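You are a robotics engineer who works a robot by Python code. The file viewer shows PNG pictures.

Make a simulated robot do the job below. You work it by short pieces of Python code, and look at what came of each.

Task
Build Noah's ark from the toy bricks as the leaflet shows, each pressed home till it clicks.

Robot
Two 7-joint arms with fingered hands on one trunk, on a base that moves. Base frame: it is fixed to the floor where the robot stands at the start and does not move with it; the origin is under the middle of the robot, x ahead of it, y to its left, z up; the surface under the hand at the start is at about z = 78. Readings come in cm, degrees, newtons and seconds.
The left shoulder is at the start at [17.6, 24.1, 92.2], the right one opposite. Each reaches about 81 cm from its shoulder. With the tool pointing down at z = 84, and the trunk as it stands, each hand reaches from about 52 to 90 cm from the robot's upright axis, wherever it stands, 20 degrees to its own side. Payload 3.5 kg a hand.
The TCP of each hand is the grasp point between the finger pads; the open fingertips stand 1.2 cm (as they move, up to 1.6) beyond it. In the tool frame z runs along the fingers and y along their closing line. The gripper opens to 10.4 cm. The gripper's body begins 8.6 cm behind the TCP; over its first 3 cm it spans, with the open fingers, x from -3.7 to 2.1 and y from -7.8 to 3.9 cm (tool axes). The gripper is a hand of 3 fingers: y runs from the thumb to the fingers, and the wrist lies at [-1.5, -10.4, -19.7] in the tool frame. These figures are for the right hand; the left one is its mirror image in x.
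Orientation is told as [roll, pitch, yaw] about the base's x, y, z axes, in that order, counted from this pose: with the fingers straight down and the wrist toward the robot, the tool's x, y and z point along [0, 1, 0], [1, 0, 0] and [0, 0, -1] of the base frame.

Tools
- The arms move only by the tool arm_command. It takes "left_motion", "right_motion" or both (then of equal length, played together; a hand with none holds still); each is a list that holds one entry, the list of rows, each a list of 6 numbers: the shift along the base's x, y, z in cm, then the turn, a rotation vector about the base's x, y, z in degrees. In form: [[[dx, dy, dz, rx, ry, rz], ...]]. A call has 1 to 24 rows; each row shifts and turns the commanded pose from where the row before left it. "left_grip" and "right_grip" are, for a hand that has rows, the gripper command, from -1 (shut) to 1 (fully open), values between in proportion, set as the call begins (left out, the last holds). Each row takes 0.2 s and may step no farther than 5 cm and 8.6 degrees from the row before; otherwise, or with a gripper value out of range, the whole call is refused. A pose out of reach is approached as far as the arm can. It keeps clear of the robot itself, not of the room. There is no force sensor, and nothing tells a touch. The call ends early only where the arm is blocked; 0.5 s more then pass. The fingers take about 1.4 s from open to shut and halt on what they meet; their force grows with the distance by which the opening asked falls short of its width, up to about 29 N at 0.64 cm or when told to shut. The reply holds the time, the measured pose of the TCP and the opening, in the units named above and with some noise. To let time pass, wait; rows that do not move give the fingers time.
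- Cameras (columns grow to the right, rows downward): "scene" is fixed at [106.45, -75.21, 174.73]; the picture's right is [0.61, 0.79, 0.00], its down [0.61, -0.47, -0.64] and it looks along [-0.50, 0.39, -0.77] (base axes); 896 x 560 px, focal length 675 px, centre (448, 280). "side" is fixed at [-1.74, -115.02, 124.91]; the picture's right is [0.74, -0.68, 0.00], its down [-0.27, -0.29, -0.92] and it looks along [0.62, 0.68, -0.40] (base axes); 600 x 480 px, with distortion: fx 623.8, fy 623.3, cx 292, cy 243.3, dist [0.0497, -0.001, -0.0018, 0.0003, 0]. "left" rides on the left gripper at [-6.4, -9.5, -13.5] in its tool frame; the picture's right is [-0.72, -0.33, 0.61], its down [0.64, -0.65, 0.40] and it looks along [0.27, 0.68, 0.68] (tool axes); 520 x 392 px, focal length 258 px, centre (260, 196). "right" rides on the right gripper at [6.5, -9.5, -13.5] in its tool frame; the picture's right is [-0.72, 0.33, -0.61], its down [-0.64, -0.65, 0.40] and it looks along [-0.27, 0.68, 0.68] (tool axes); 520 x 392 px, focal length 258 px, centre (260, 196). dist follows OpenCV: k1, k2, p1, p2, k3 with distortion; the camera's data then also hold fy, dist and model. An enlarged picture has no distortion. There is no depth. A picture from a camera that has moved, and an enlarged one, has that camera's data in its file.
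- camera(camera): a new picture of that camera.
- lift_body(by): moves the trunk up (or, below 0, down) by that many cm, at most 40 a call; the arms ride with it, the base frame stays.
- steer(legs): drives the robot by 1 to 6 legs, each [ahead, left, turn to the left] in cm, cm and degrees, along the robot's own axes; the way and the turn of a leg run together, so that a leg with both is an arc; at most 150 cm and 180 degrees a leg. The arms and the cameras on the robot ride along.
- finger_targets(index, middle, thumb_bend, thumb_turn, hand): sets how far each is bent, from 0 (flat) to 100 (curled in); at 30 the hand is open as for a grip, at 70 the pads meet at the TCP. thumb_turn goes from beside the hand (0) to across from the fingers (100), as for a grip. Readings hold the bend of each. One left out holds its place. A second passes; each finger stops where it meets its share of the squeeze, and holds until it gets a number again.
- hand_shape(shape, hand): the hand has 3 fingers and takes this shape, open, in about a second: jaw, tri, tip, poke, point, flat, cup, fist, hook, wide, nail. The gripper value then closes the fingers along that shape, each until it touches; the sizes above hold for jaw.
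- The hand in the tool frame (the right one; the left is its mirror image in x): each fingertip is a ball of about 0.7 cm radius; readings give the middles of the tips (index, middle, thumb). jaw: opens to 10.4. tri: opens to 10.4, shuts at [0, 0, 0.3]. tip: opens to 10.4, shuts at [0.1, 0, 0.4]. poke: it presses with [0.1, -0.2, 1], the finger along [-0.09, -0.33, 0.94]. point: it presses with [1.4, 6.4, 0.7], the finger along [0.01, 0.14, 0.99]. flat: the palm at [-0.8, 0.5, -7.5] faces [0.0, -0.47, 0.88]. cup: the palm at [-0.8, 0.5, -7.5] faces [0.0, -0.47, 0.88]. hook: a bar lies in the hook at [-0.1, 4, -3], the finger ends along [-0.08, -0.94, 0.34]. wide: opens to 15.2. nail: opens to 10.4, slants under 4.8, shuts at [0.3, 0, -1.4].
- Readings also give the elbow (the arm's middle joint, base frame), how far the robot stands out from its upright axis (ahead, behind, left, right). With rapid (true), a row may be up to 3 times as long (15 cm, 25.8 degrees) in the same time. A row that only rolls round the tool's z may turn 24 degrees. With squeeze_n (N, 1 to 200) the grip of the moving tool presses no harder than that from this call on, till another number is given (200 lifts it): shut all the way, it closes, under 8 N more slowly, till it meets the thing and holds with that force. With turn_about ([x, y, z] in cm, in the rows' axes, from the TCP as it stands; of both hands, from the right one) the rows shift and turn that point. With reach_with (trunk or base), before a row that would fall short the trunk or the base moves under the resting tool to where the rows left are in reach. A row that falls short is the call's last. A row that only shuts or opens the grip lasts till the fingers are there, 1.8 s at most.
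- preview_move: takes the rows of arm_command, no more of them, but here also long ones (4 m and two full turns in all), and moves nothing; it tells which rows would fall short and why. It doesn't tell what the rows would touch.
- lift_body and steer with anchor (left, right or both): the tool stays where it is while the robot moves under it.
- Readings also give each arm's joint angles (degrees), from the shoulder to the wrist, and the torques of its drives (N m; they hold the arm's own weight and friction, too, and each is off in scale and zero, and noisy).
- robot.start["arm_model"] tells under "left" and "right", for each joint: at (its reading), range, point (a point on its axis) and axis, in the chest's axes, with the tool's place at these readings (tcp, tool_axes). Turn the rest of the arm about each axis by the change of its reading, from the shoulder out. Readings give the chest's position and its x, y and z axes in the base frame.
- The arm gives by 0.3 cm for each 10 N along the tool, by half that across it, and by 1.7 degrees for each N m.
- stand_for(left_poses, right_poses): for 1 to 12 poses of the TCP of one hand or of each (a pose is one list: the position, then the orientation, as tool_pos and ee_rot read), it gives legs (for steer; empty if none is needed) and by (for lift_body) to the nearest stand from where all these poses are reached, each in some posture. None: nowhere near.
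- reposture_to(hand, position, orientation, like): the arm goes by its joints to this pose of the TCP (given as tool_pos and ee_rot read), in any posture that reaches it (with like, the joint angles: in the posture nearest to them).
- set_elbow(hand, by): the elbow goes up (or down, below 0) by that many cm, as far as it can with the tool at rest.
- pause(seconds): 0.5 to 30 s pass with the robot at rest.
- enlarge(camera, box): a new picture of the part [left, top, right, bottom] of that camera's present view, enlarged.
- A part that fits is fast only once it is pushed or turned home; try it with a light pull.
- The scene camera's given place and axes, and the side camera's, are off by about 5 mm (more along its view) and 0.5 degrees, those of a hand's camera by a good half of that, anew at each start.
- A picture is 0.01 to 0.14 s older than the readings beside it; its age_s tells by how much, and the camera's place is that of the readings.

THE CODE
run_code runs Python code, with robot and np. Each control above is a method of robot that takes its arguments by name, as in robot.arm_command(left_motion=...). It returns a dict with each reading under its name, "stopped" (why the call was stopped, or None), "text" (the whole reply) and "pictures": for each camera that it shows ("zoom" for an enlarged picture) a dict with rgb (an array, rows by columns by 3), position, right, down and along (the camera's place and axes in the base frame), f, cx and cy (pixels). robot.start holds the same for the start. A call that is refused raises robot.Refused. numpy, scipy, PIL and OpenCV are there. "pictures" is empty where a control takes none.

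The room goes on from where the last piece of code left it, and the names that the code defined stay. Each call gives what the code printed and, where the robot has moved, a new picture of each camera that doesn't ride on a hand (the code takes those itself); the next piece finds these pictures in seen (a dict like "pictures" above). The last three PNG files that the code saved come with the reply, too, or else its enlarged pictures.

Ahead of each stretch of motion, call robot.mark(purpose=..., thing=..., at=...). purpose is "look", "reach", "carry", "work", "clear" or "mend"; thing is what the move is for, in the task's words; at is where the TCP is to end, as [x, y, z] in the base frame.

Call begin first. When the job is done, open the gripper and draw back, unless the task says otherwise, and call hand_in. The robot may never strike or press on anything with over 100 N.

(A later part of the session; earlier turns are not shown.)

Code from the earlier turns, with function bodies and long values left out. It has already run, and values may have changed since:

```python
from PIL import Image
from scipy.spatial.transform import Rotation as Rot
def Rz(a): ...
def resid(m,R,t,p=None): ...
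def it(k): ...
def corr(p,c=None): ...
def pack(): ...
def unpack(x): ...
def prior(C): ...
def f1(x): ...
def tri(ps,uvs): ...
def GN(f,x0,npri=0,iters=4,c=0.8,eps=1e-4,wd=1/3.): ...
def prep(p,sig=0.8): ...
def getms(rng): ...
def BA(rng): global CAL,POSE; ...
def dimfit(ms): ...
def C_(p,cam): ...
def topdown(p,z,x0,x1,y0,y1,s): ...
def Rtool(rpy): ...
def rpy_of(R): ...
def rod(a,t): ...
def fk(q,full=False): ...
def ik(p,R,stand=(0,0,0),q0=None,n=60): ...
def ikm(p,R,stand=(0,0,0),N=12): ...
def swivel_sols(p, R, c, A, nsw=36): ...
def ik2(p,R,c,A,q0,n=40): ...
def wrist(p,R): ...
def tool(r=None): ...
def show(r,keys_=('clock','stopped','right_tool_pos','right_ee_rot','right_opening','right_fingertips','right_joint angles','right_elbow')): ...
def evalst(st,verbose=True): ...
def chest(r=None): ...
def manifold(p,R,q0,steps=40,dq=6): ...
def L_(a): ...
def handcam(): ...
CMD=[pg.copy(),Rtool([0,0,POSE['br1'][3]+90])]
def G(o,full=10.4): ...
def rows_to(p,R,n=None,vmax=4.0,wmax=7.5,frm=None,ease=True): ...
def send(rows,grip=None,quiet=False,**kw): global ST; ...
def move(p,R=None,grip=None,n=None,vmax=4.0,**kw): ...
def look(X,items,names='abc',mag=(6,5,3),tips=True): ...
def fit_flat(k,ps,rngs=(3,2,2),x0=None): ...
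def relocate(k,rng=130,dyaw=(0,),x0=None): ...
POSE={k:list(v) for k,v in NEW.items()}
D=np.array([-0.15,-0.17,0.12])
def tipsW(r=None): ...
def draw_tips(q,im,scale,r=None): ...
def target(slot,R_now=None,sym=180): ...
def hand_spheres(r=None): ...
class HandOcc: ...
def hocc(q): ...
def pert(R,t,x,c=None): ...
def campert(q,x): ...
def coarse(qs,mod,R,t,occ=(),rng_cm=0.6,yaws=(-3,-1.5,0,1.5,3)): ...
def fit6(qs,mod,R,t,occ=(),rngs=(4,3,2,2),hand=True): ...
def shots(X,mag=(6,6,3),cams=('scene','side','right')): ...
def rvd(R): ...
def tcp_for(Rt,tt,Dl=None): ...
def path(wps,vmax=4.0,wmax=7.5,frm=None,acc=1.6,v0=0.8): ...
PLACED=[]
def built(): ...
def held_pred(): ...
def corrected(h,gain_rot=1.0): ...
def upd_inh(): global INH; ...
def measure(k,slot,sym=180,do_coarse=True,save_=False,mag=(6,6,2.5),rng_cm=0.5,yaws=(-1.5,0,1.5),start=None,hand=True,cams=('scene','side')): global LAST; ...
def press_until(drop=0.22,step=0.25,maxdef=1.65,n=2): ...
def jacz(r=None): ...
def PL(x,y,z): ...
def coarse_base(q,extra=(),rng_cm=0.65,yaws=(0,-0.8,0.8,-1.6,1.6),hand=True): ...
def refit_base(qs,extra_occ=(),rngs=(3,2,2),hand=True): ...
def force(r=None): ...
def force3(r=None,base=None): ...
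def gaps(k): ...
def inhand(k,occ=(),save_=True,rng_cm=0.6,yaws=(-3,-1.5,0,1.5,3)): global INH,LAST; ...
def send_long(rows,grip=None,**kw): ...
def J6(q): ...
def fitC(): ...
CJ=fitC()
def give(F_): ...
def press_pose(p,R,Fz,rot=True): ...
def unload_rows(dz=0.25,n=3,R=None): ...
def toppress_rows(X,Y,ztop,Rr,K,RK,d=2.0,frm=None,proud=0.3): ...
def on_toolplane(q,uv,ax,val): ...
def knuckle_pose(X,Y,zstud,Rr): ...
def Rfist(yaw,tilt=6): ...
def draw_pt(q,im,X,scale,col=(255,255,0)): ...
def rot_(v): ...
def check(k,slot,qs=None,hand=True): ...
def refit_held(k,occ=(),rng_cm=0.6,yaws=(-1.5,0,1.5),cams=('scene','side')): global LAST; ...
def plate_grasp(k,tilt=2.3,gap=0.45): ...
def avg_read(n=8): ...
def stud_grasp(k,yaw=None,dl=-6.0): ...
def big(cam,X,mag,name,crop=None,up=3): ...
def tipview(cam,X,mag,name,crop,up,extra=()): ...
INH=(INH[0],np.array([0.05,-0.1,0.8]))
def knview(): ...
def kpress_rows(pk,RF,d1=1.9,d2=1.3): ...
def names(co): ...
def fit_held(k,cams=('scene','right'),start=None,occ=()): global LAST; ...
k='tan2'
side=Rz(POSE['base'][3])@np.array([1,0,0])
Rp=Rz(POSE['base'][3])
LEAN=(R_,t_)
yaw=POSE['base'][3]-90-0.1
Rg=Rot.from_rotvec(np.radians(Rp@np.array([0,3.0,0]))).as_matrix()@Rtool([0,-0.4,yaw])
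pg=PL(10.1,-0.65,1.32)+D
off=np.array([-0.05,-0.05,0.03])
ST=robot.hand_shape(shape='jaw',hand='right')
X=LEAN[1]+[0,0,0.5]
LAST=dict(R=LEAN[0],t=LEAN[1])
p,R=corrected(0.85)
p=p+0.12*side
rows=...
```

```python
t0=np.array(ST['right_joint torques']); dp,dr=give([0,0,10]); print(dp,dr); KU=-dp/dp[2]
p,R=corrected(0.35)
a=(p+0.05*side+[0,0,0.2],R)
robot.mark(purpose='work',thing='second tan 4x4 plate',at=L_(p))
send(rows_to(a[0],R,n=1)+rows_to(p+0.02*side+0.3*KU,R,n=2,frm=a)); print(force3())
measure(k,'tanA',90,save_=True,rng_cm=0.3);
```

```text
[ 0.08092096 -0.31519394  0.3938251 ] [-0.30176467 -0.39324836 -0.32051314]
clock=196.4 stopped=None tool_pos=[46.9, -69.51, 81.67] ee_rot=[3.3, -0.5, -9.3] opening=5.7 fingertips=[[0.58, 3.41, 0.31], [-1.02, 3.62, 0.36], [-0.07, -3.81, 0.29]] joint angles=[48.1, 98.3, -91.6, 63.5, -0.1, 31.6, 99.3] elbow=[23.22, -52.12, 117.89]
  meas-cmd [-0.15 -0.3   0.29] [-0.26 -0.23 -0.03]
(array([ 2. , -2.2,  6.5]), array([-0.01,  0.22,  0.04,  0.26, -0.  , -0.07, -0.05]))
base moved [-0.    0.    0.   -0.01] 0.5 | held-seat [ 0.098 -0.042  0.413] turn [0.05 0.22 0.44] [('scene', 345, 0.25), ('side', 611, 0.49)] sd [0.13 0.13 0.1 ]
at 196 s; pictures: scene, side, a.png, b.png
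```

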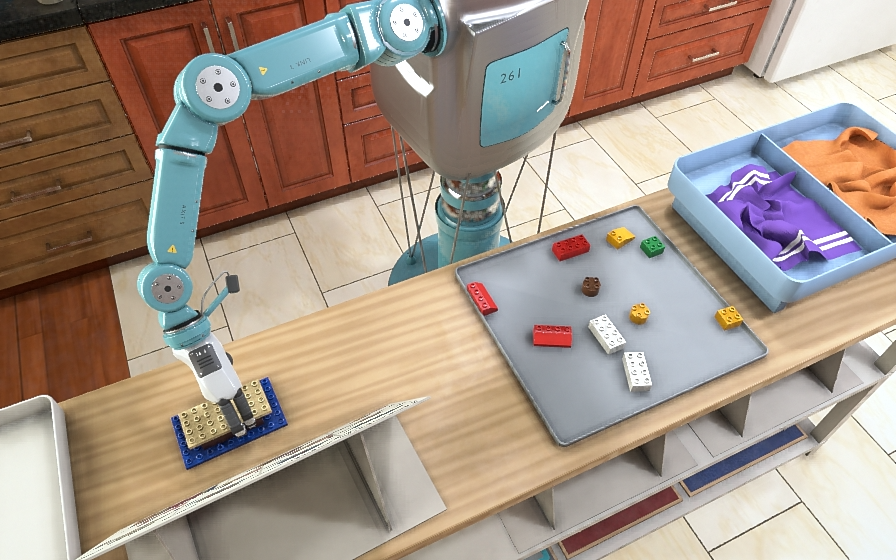

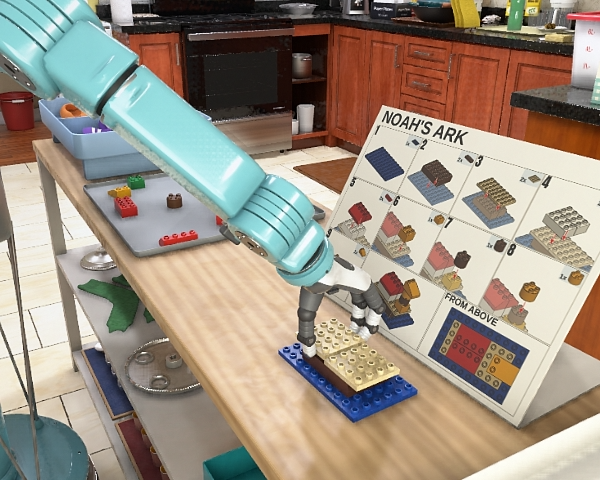

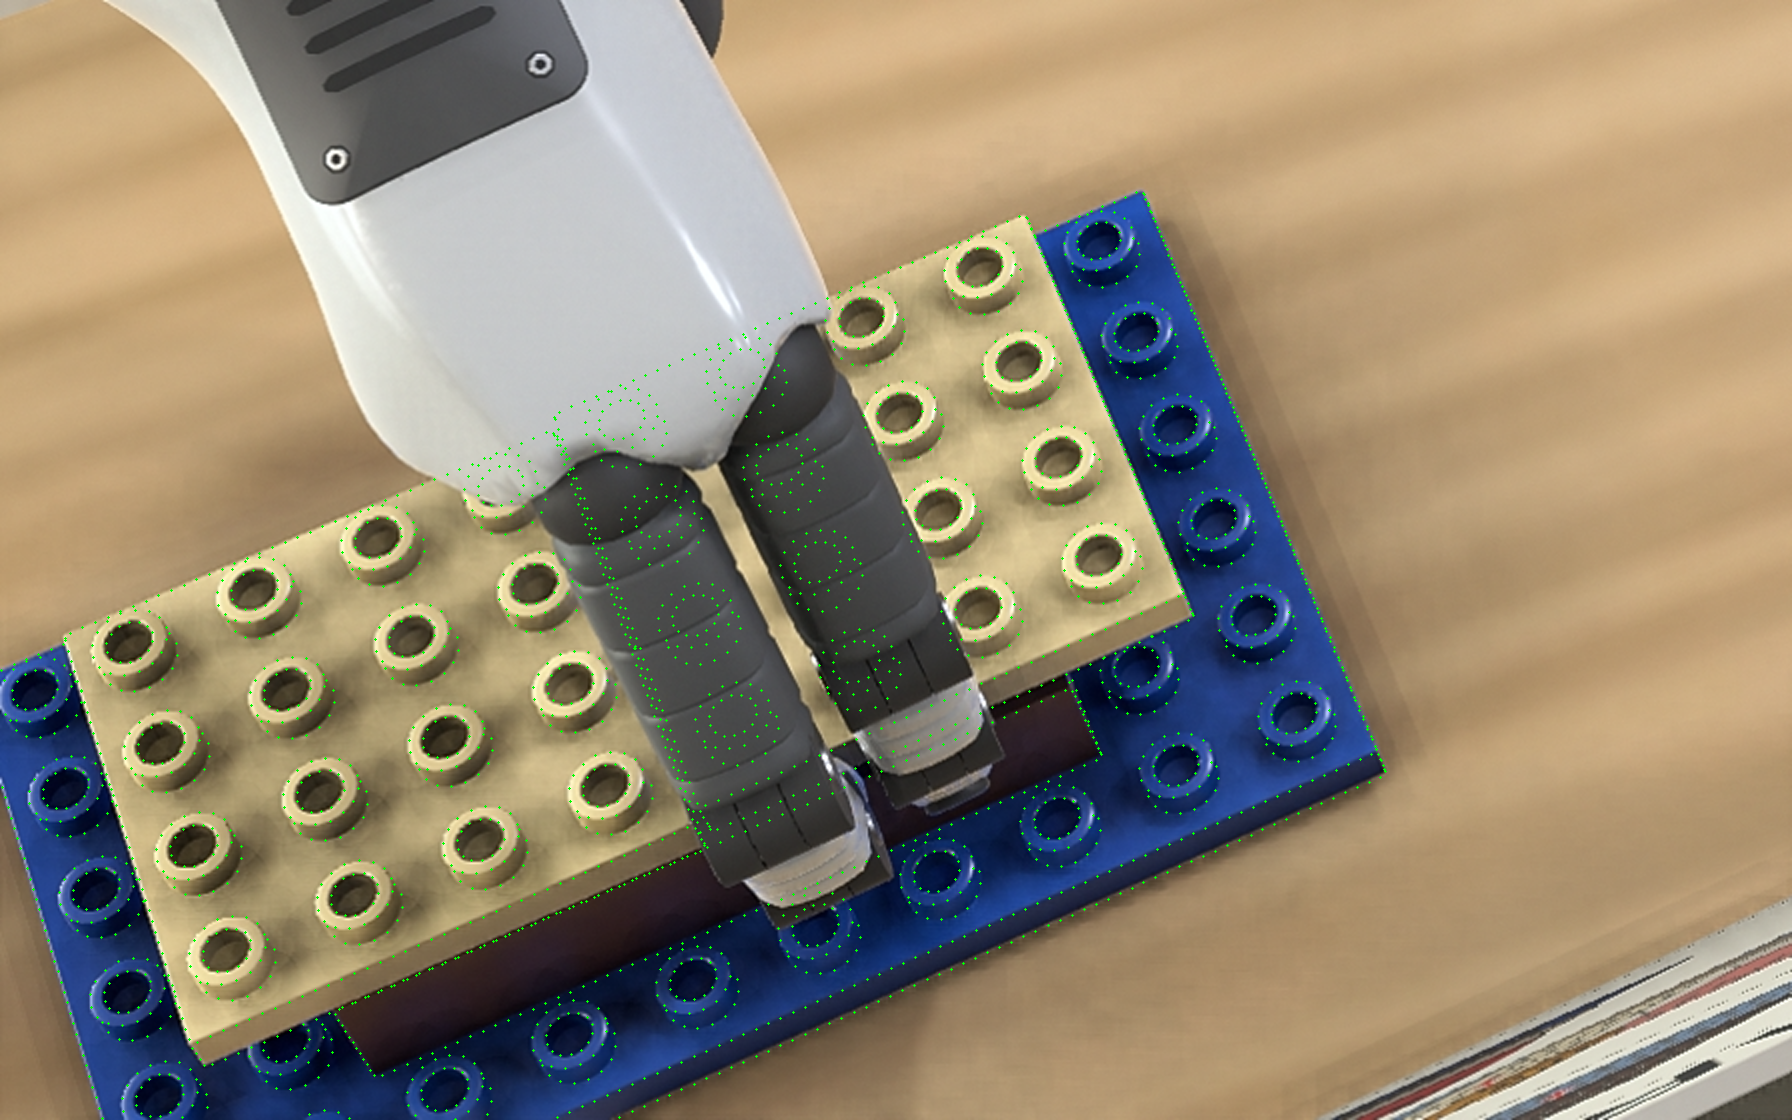

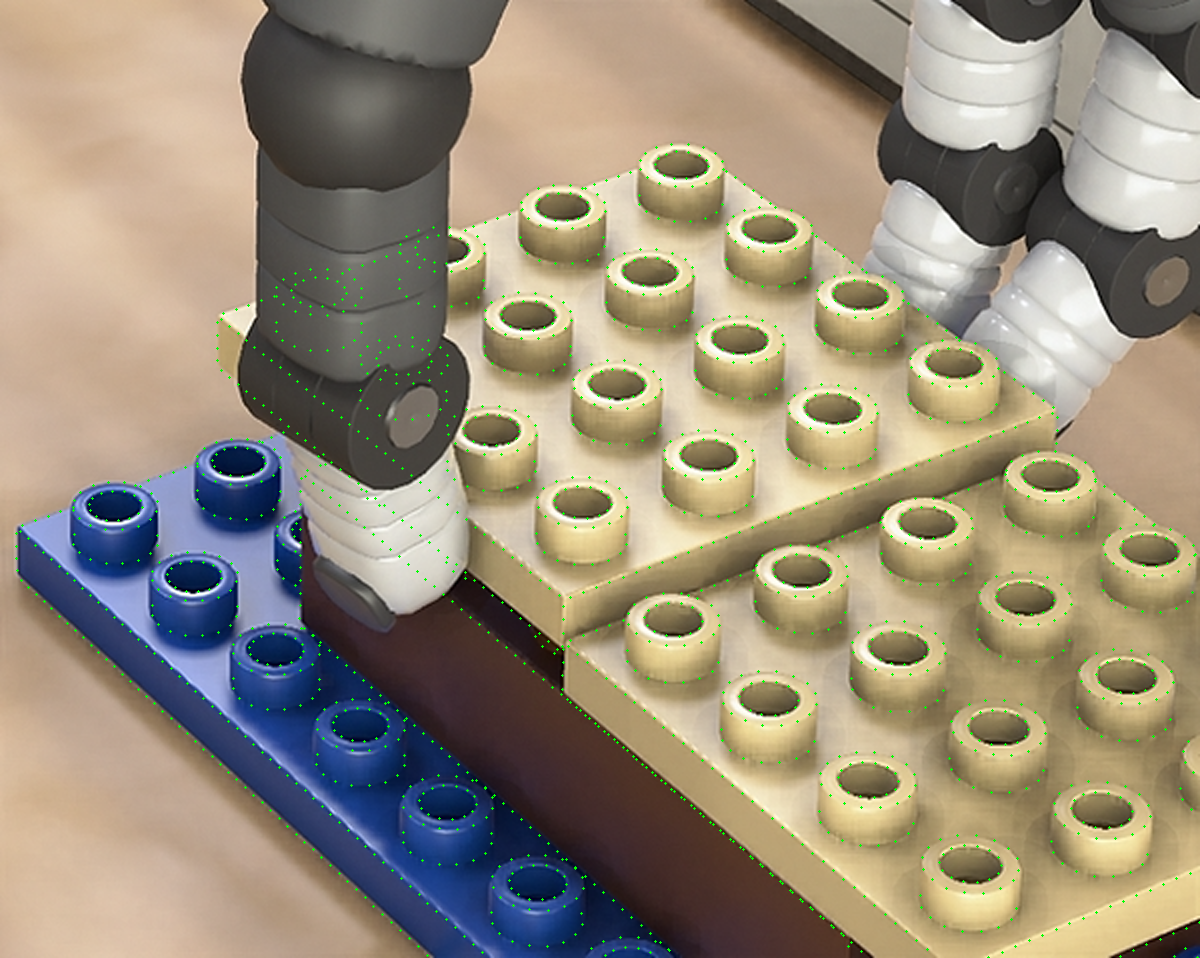

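```python
send(rows_to(CMD[0]-0.24*side+[-0.03,0,0.03],Rz(-0.4)@CMD[1],n=2)); print(force3())
measure(k,'tanA',90,save_=False,rng_cm=0.3);
```

```text
clock=197.0 stopped=None tool_pos=[46.87, -69.53, 81.68] ee_rot=[3.3, -0.7, -9.8] opening=5.7 fingertips=[[0.58, 3.41, 0.31], [-1.02, 3.62, 0.36], [-0.07, -3.81, 0.29]] joint angles=[48.2, 98.5, -91.8, 63.9, 0.5, 31.2, 99.2] elbow=[23.5, -52.23, 118.1]
  meas-cmd [-0.11 -0.08  0.27] [-0.3  -0.42 -0.13]
(array([ 2.8, -1.1,  4.1]), array([-0.01,  0.14, -0.  ,  0.16,  0.02, -0.04, -0.09]))
base moved [-0.01  0.01  0.    0.01] 0.49 | held-seat [ 0.096 -0.033  0.414] turn [0.09 0.21 0.19] [('scene', 354, 0.25), ('side', 613, 0.49)] sd [0.13 0.13 0.1 ]
at 197 s; pictures: scene, side, 647_zoom.png, 648_zoom.png
```

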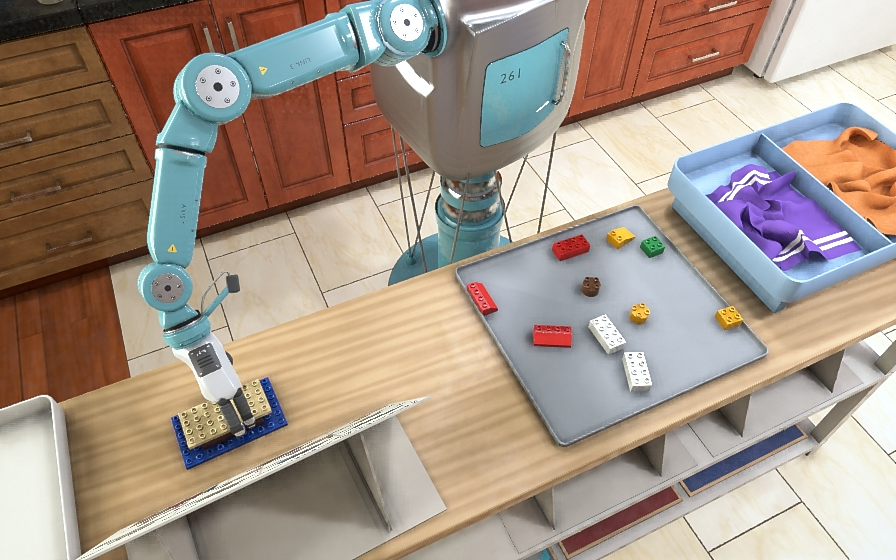

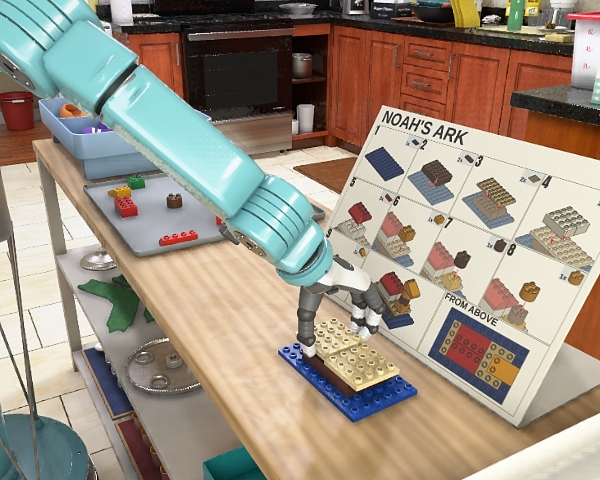

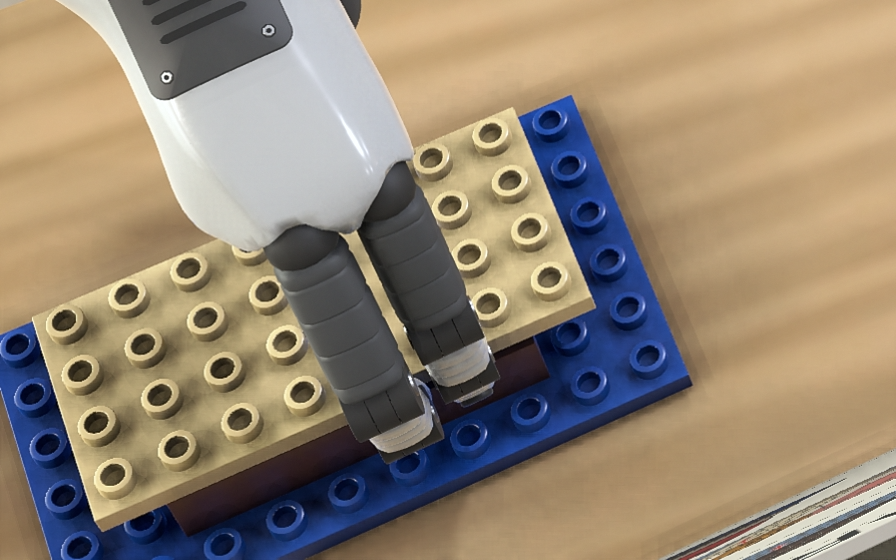

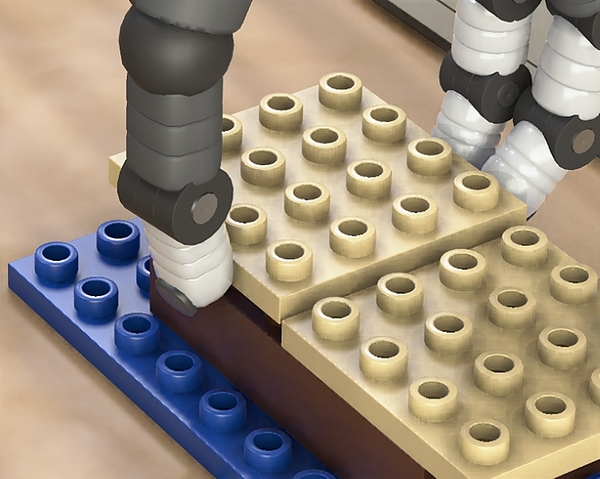

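```python
send(rows_to(CMD[0]-0.22*side+[0.0,0,0.0],CMD[1],n=2)); print(force3())
measure(k,'tanA',90,save_=False,rng_cm=0.3);
```

```text
clock=197.7 stopped=None tool_pos=[47.02, -69.51, 81.58] ee_rot=[3.3, -0.6, -9.8] opening=5.7 fingertips=[[0.58, 3.41, 0.31], [-1.02, 3.62, 0.36], [-0.07, -3.81, 0.29]] joint angles=[48.1, 98.2, -91.9, 63.2, 0.7, 31.6, 99.1] elbow=[23.28, -52.16, 118.06]
  meas-cmd [0.08 0.16 0.17] [-0.28 -0.32 -0.13]
(array([0.3, 1.3, 4.6]), array([-0.5 ,  0.01,  0.67,  0.03, -0.1 , -0.01,  0.05]))
base moved [-0.03  0.    0.   -0.37] 0.49 | held-seat [0.005 0.007 0.359] turn [-0.06 -0.28 -0.  ] [('scene', 331, 0.25), ('side', 615, 0.5)] sd [0.14 0.13 0.1 ]
at 198 s; pictures: scene, side, 651_zoom.png, 652_zoom.png
```

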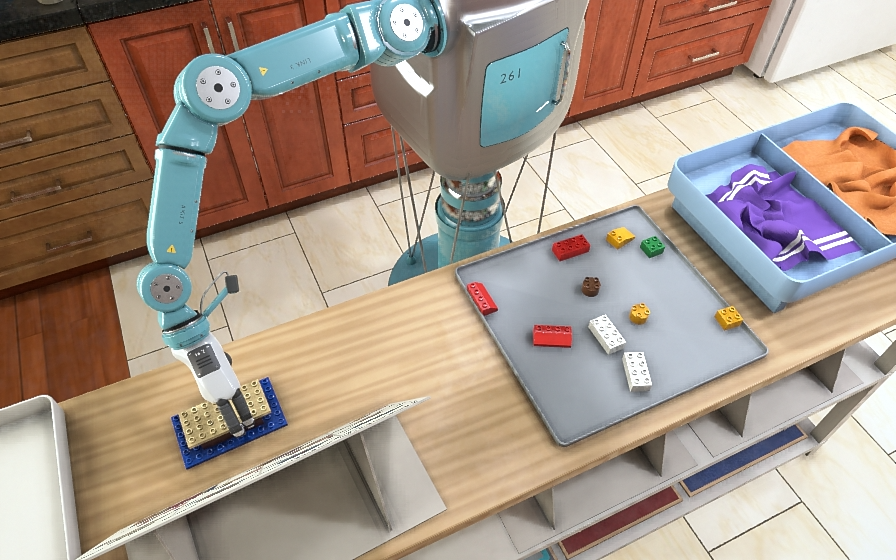

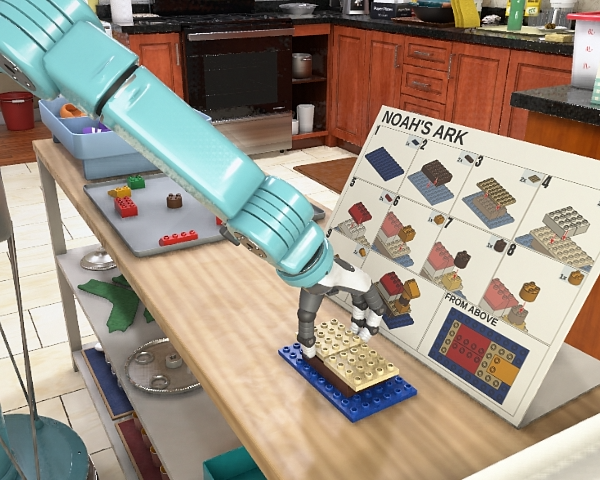

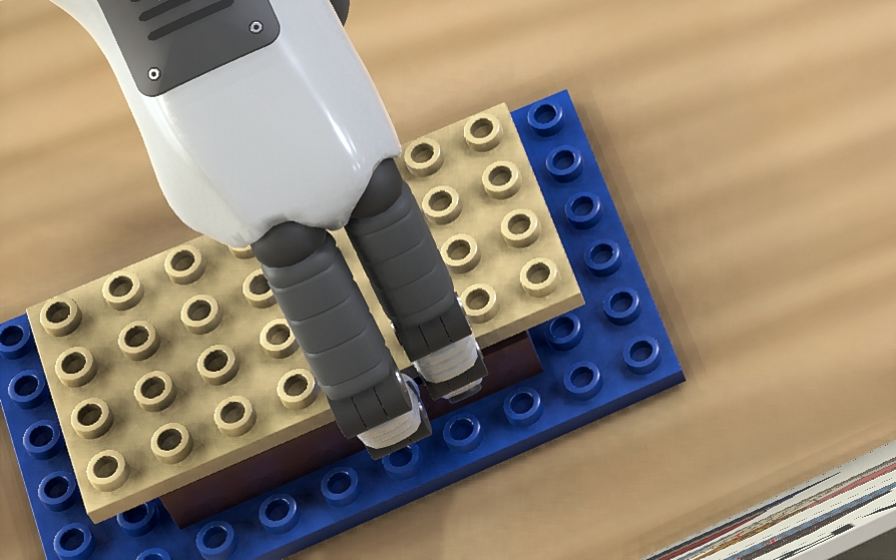

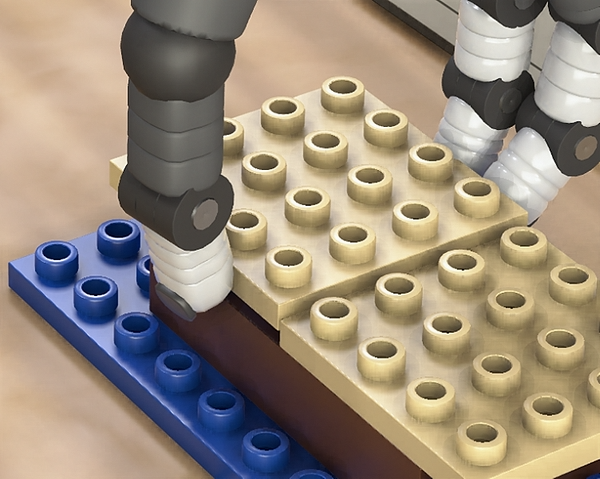

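```python
J=J6([-25.0, 63.0, 38.7, 53.2, 97.4, -53.1, -52.4]); d_=J@(CJ*(J[:3].T@np.array([-1.8,1.7,42.]))); print('model',d_[:3]*100,np.degrees(d_[3:]),'seen (0.8,-0.1,2.63) (-2.4,-3.2,0.1)')
RF=Rfist(POSE['base'][3]-90); zst=2.56+0.35+1.08
pk=knuckle_pose(2.4,-0.25,zst,RF)
robot.mark(purpose='clear',thing='second tan 4x4 plate',at=L_(pk+[0,0,4.8]))
send([[0.05,0.1,0.15,0,0,0],[0]*6],G(8.5),squeeze_n=200,quiet=True)
rows=path([(CMD[0]+[0,0,2.4],CMD[1]),(pk+[0,0,4.9],RF)],vmax=2,wmax=4,acc=0.7,v0=0.6)
send(rows,G(6.0))
robot.mark(purpose='work',thing='second tan 4x4 plate',at=L_(pk-[0,0,0.35]))
ST=robot.finger_targets(index=100,middle=100,thumb_bend=10,thumb_turn=97,hand='right'); print(ST['right_bend'])
send(rows_to(pk+[0.1,0.1,1.5],RF,n=6)); print(ST['right_bend']); t0=np.array(ST['right_joint torques'])
knview(); print(give([0,0,42]))
```

```text
model [ 1.43077645 -0.66655019  1.9263125 ] [-1.21663721 -1.86674054  0.45248078] seen (0.8,-0.1,2.63) (-2.4,-3.2,0.1)
clock=200.3 stopped=None tool_pos=[44.51, -67.86, 84.63] ee_rot=[0.0, 5.6, -10.1] opening=6.05 fingertips=[[0.55, 3.74, 0.5], [-1.1, 3.75, 0.37], [-0.04, -3.8, 0.3]] joint angles=[41.2, 107.8, -82.9, 77.6, -18.7, 26.1, 117.1] elbow=[20.92, -51.5, 122.76]
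  meas-cmd [-0.06  0.05 -0.05] [-0.07 -0.39  0.19]
[81.0, 82.0, 0.0, 97.0]
clock=203.4 stopped=None tool_pos=[44.7, -67.9, 81.11] ee_rot=[0.0, 5.6, -10.1] opening=5.69 fingertips=[[0.4, -1.44, -4.5], [-1.01, -0.76, -5.65], [0.6, -7.47, -0.63]] joint angles=[43.9, 102.8, -87.9, 74.0, -14.6, 24.2, 112.1] elbow=[22.05, -52.08, 120.24]
  meas-cmd [ 0.03 -0.09 -0.17] [-0.07 -0.39  0.19]
[93.0, 99.0, 2.0, 98.0]
(array([ 0.41739696, -1.31912523,  1.5590656 ]), array([-1.44750462, -1.45867938, -1.06765395]))
at 203 s; pictures: scene, side, a.png, b.png
```

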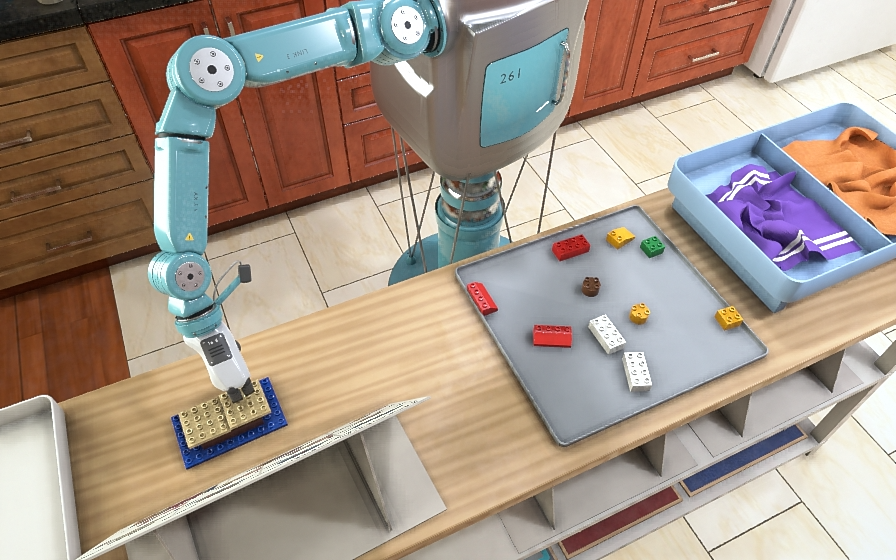

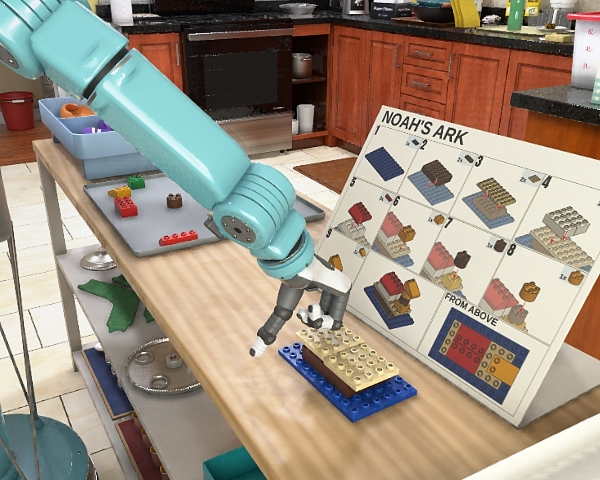

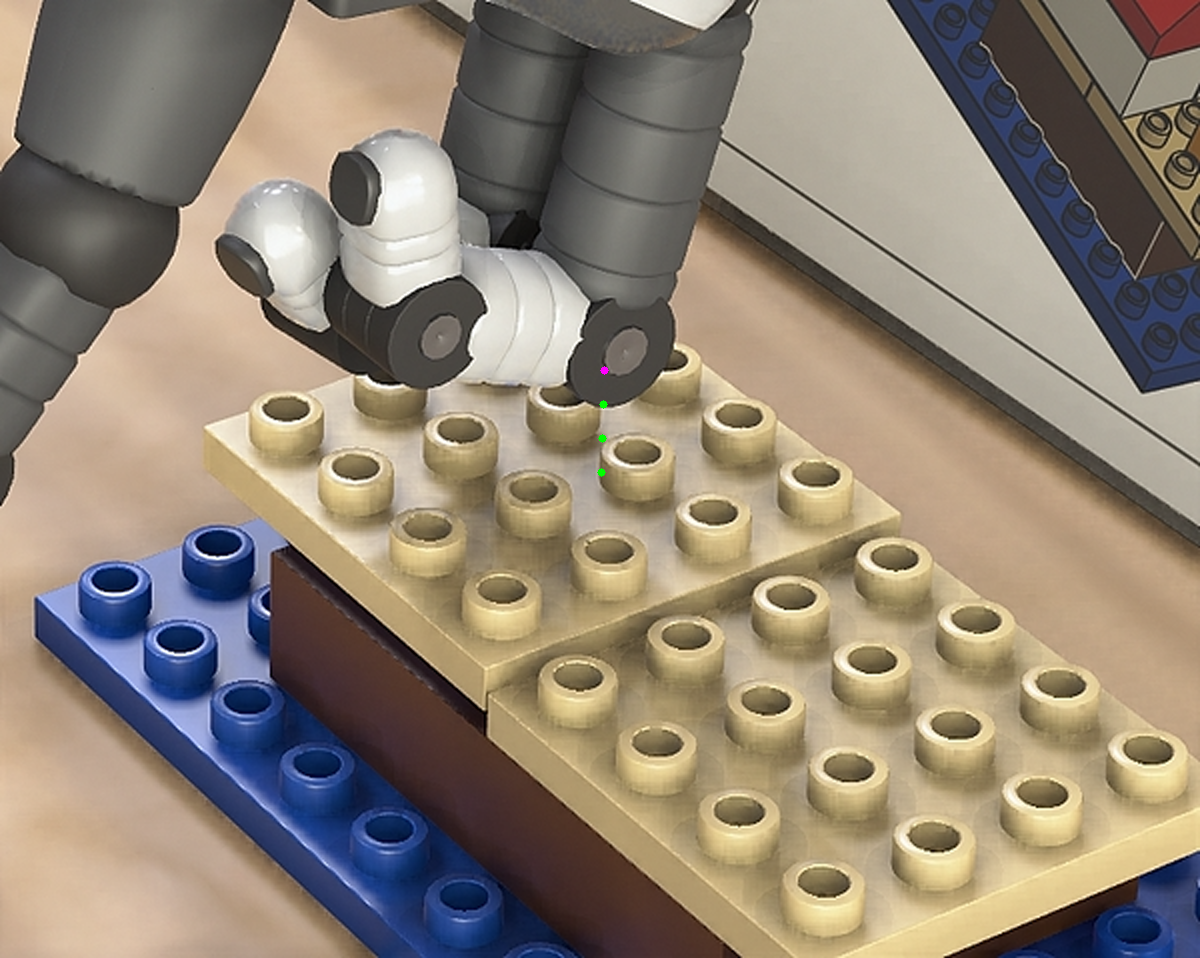

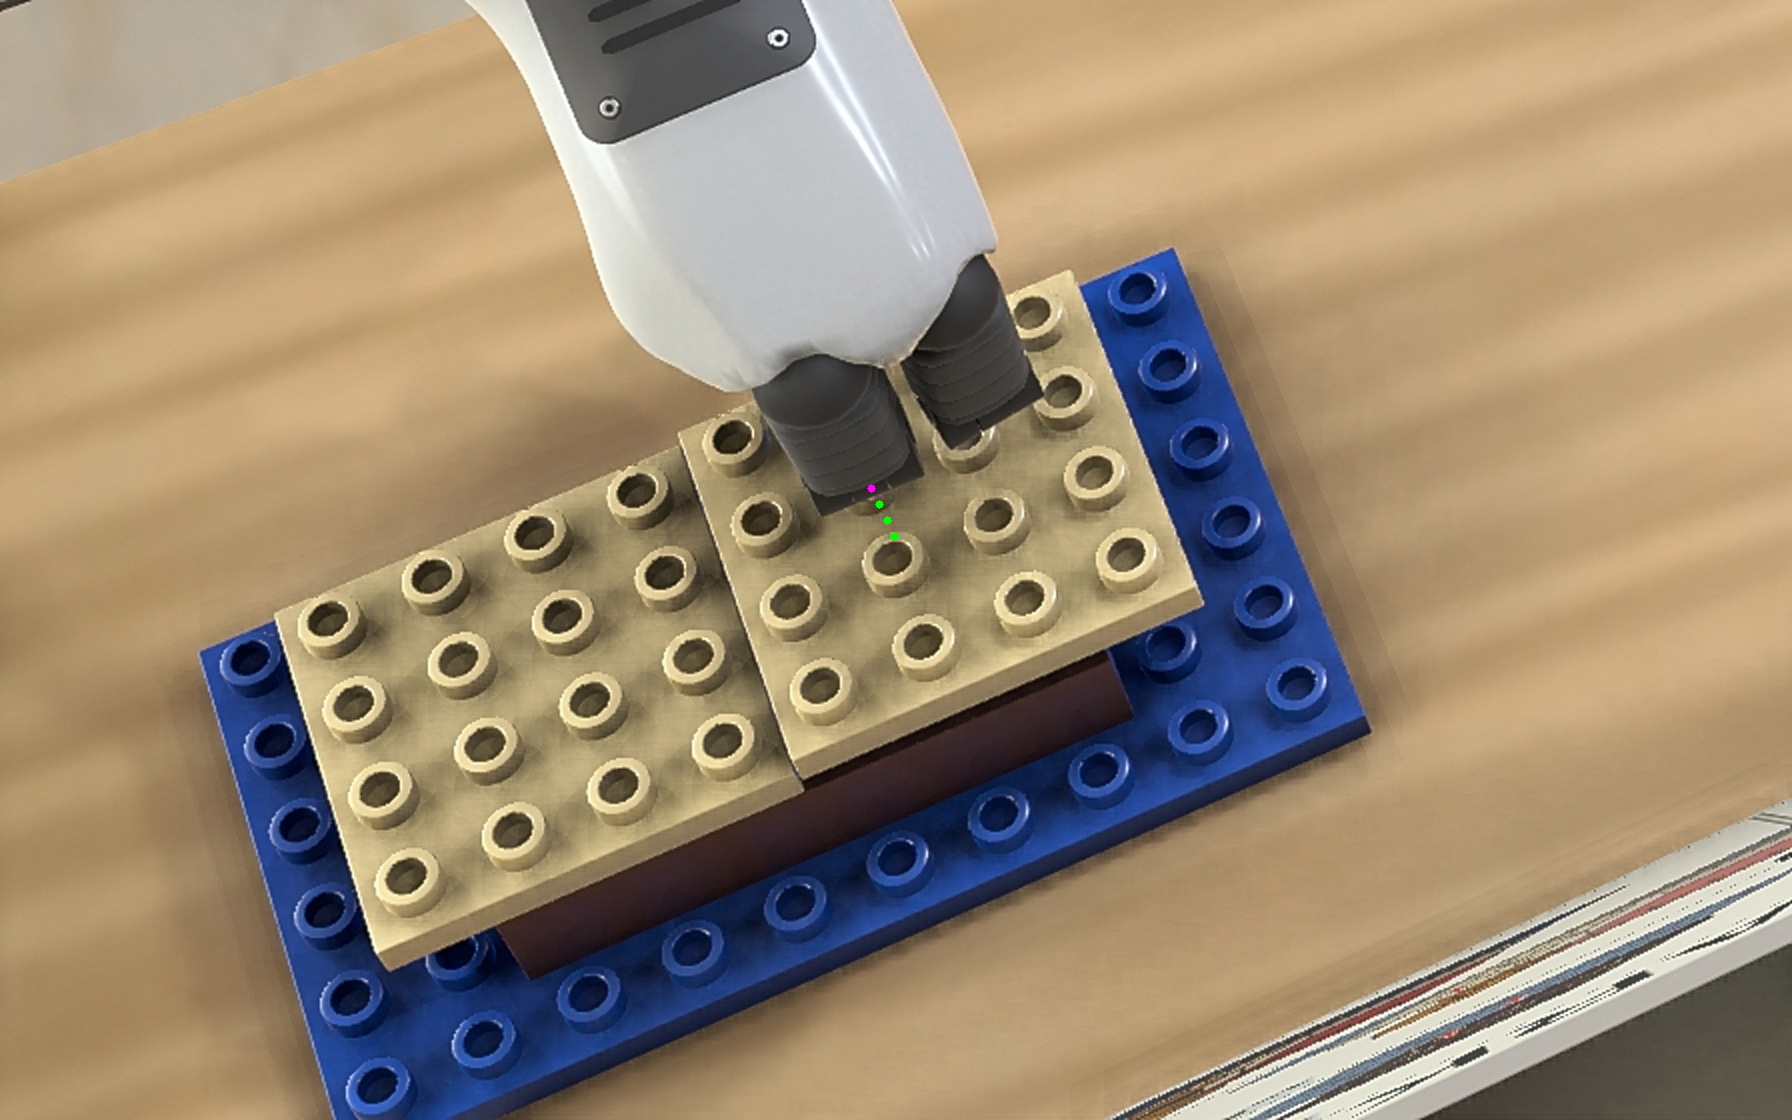

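```python
pk=CMD[0]-[0,0,1.33]; KU=np.array([-0.05,0.25,-1])
send(rows_to(pk+[0,0,0.15],RF,n=2,ease=False)+rows_to(pk+1.5*KU,RF,n=3,frm=(pk+[0,0,0.15],RF),ease=False)); F1=force3()[0]; print(F1,ST['right_bend'])
```

```text
clock=204.9 stopped=None tool_pos=[44.77, -67.86, 79.54] ee_rot=[-0.7, 4.3, -10.7] opening=7.22 fingertips=[[0.59, -0.67, -5.81], [-0.91, -0.85, -5.8], [0.6, -7.47, -0.63]] joint angles=[46.9, 100.7, -92.6, 72.8, -8.7, 21.8, 106.0] elbow=[22.51, -52.26, 118.9]
  meas-cmd [ 0.18 -0.43  1.09] [-1.   -1.54 -0.34]
[ 0.  -1.8 22.2] [100.0, 100.0, 2.0, 98.0]
at 205 s; pictures: scene, side
```

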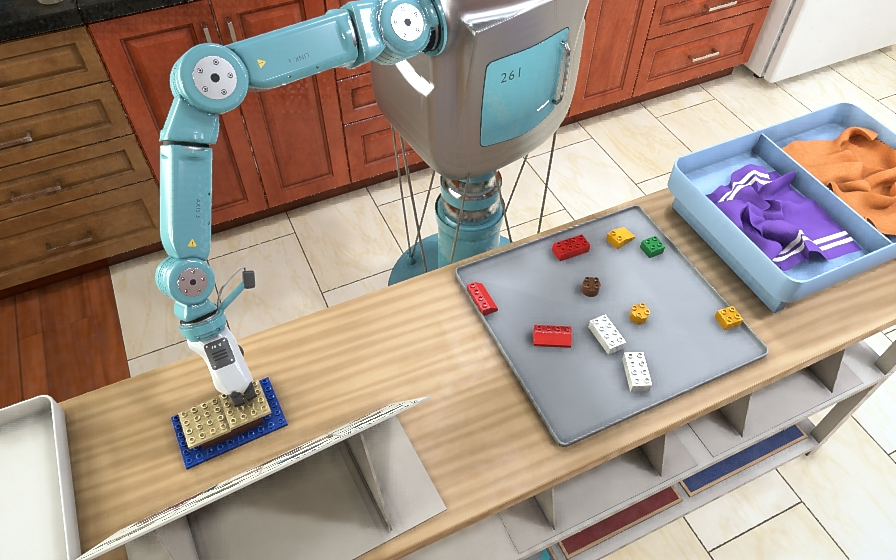

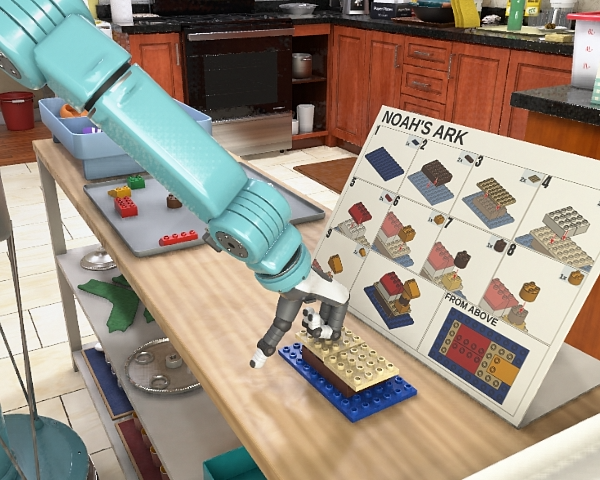

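```python
send(rows_to(CMD[0]+1.5*np.array([-0.05,0.17,-1]),RF,n=3,ease=False)); print(force3())
measure(k,'tanA',90,save_=True,rng_cm=0.4,start=(LAST['Rt'],LAST['tt']+[0,0,0.1]));
```

```text
clock=206.1 stopped=None tool_pos=[44.88, -68.0, 79.23] ee_rot=[-1.4, 3.0, -11.1] opening=7.22 fingertips=[[0.59, -0.67, -5.81], [-0.91, -0.85, -5.8], [0.6, -7.47, -0.63]] joint angles=[48.9, 100.2, -95.4, 72.8, -3.8, 20.1, 101.0] elbow=[22.34, -52.36, 118.94]
  meas-cmd [ 0.36 -0.82  2.28] [-1.93 -2.69 -0.7 ]
(array([ 2.3, -3.8, 42.2]), array([ 0.8 , -0.15, -0.97, -0.28,  0.15,  0.07,  0.13]))
base moved [ 0. -0.  0.  0.] 0.49 | held-seat [0.005 0.    0.003] turn [-0.04 -0.18 -0.11] [('scene', 689, 0.49), ('side', 613, 0.52)] sd [0.13 0.13 0.09]
at 206 s; pictures: scene, side, a.png, b.png
```

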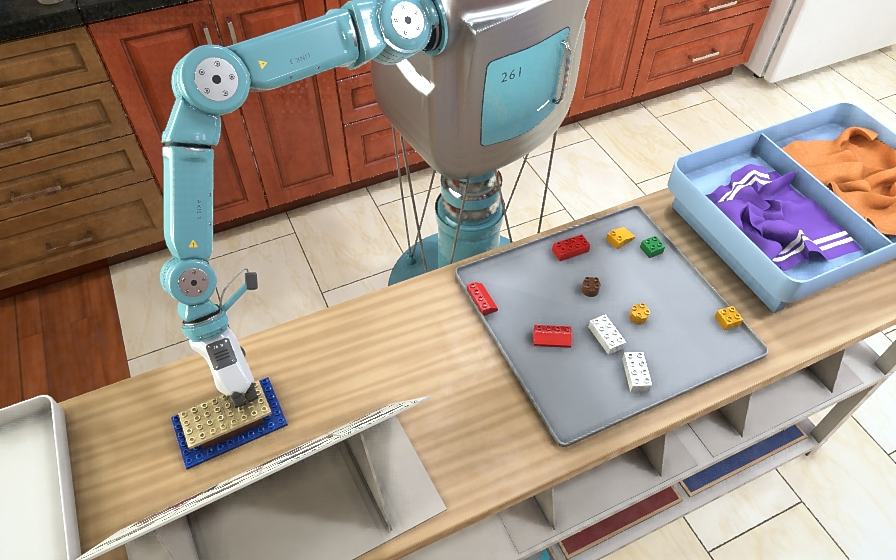

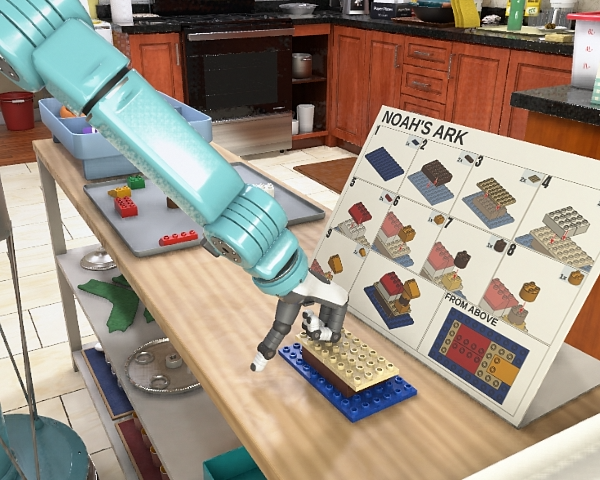

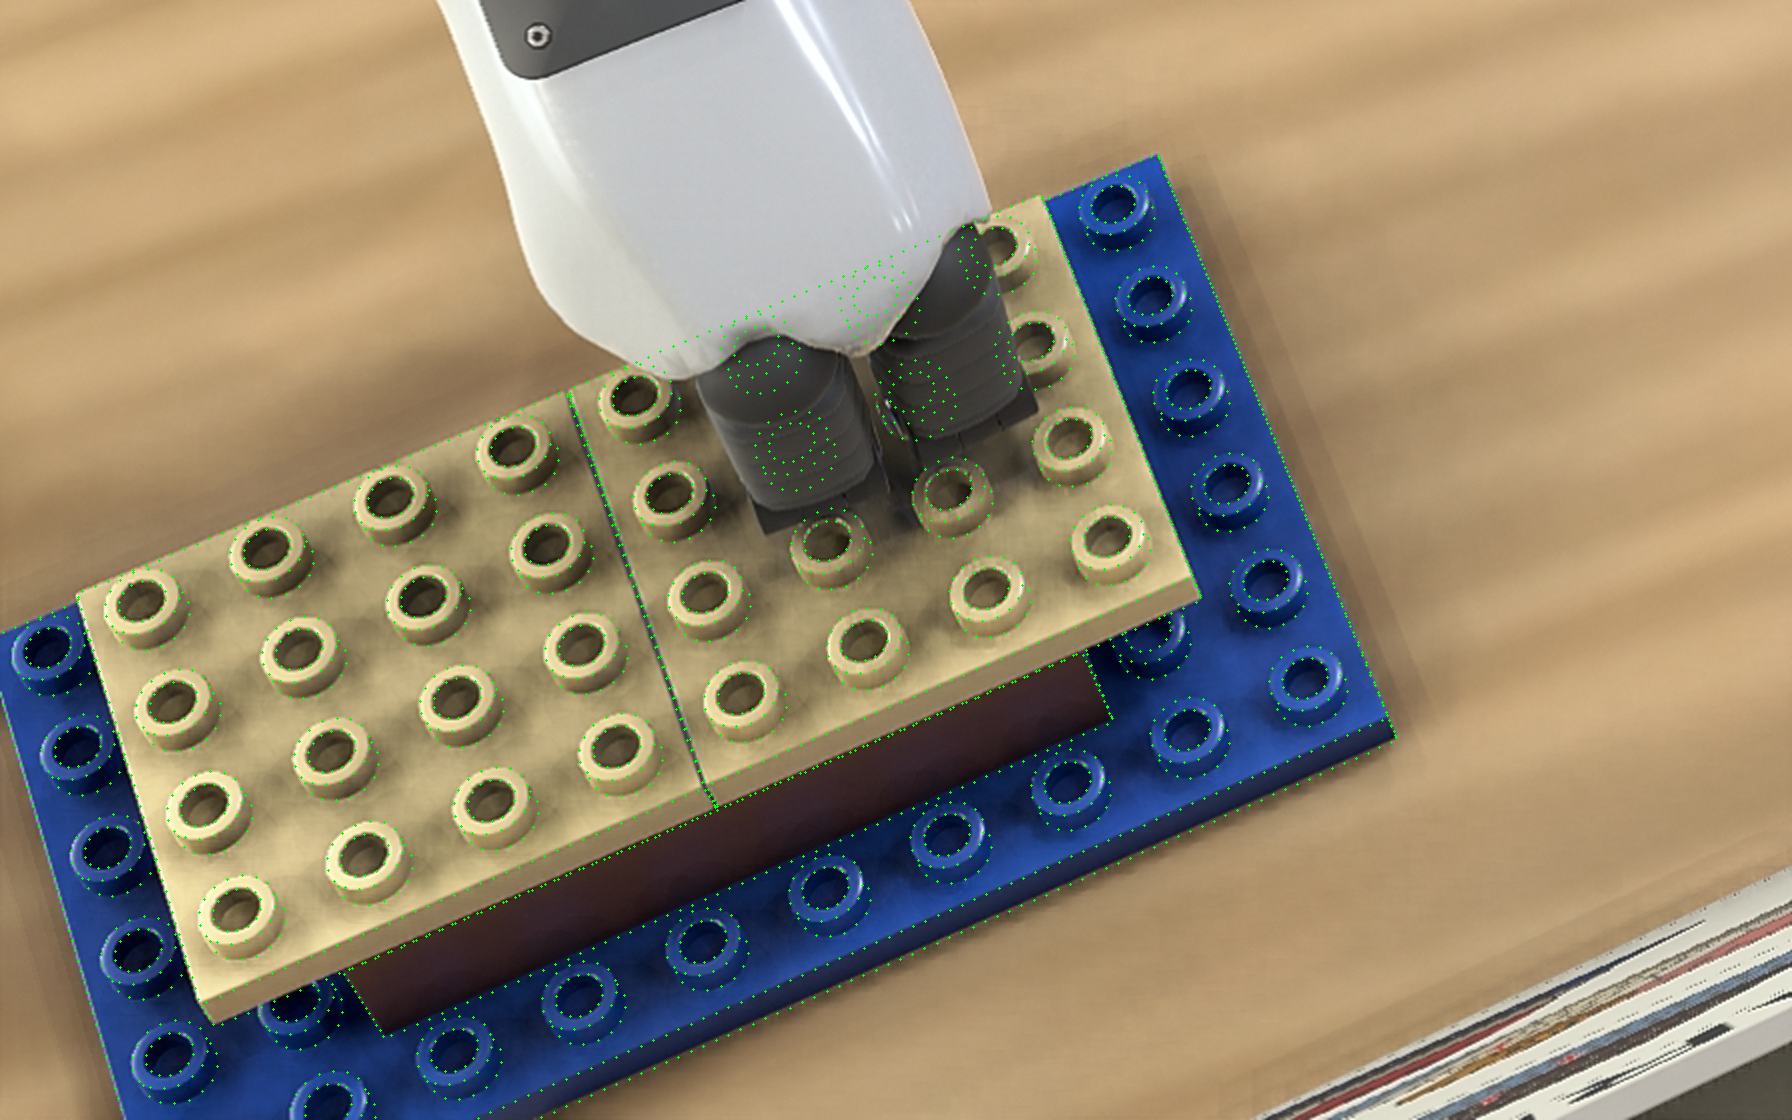

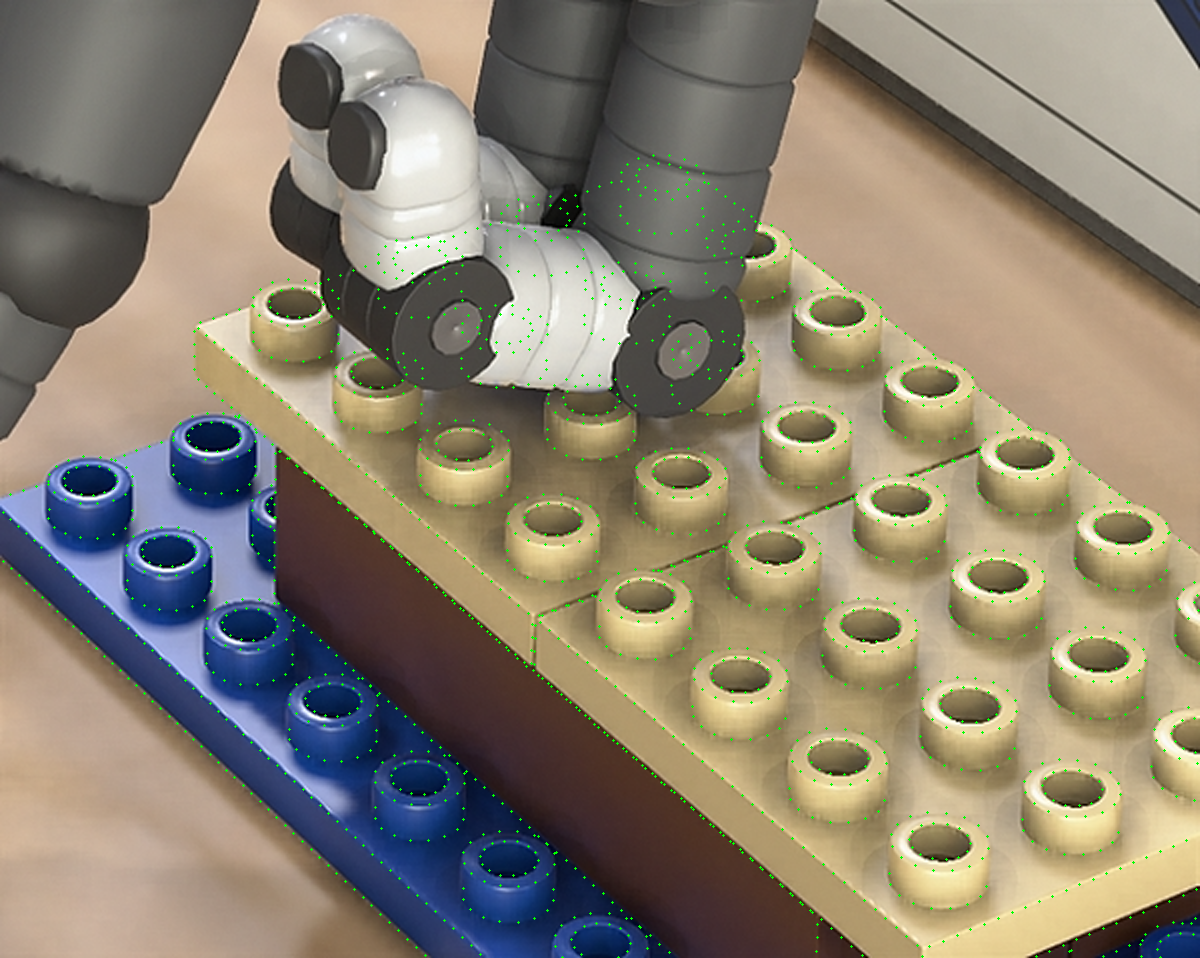

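```python
PLACED.append(('tan2','tanA'))
robot.mark(purpose='clear',thing='second tan 4x4 plate',at=L_(pk+[1.5,4,6.5]))
Rc=Rtool([0,0,-8]); pm=tool()[0]
a=(pm+[0,0.1,0.35],RF)
r=rows_to(a[0],RF,n=3,ease=False)+path([(a[0]+[0,0,2.5],RF),(pk+[1.5,4,6.5],Rc)],frm=a,vmax=2.5,acc=0.8,v0=1.2)
send(r)
k='wh2'; x,err,sco,pic=relocate(k,rng=30,dyaw=(-2,0,2)); print(x,err,sco); POSE[k]=x
qs=shots(PL(0,0,3),(6,6,2.5),('scene','side')); b0=np.array(POSE['base']); print(refit_base(qs[:2]),np.round(np.array(POSE['base'])-b0,2))
check('tan1','tanB',qs); check('tan2','tanA',qs)
z=robot.enlarge(camera='side',box=[300,100,600,340])['pictures']['zoom']; Image.fromarray(z['rgb']).resize((1500,1200),Image.LANCZOS).save('a.png')
z=robot.enlarge(camera='side',box=[350,250,550,410])['pictures']['zoom']; Image.fromarray(z['rgb']).resize((1200,960),Image.LANCZOS).save('b.png')
```

```text
clock=208.2 stopped=None tool_pos=[46.06, -63.77, 86.52] ee_rot=[0.1, -0.1, -8.2] opening=7.22 fingertips=[[0.61, -0.5, -5.84], [-0.94, -0.73, -5.73], [0.6, -7.47, -0.63]] joint angles=[44.7, 113.5, -84.6, 91.5, -13.4, 17.5, 111.4] elbow=[19.05, -51.06, 124.47]
  meas-cmd [-0.11  0.04  0.07] [ 0.08 -0.11 -0.2 ]
[ 80.07562247 -14.72863777  78.17218859 -35.09331382] 0.2554025105559482 5.052937227541146
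0.46510936650686513 [ 0.44 -0.3   0.   -0.41]
tanB off seat [-0.014  0.006  0.008] turn [ 0.01 -0.06 -0.04] [('scene', 872, 0.25), ('side', 772, 0.5)]
tanA off seat [0.006 0.001 0.004] turn [ 0.01 -0.08 -0.05] [('scene', 860, 0.25), ('side', 714, 0.5)]
at 208 s; pictures: scene, side, a.png, b.png
```

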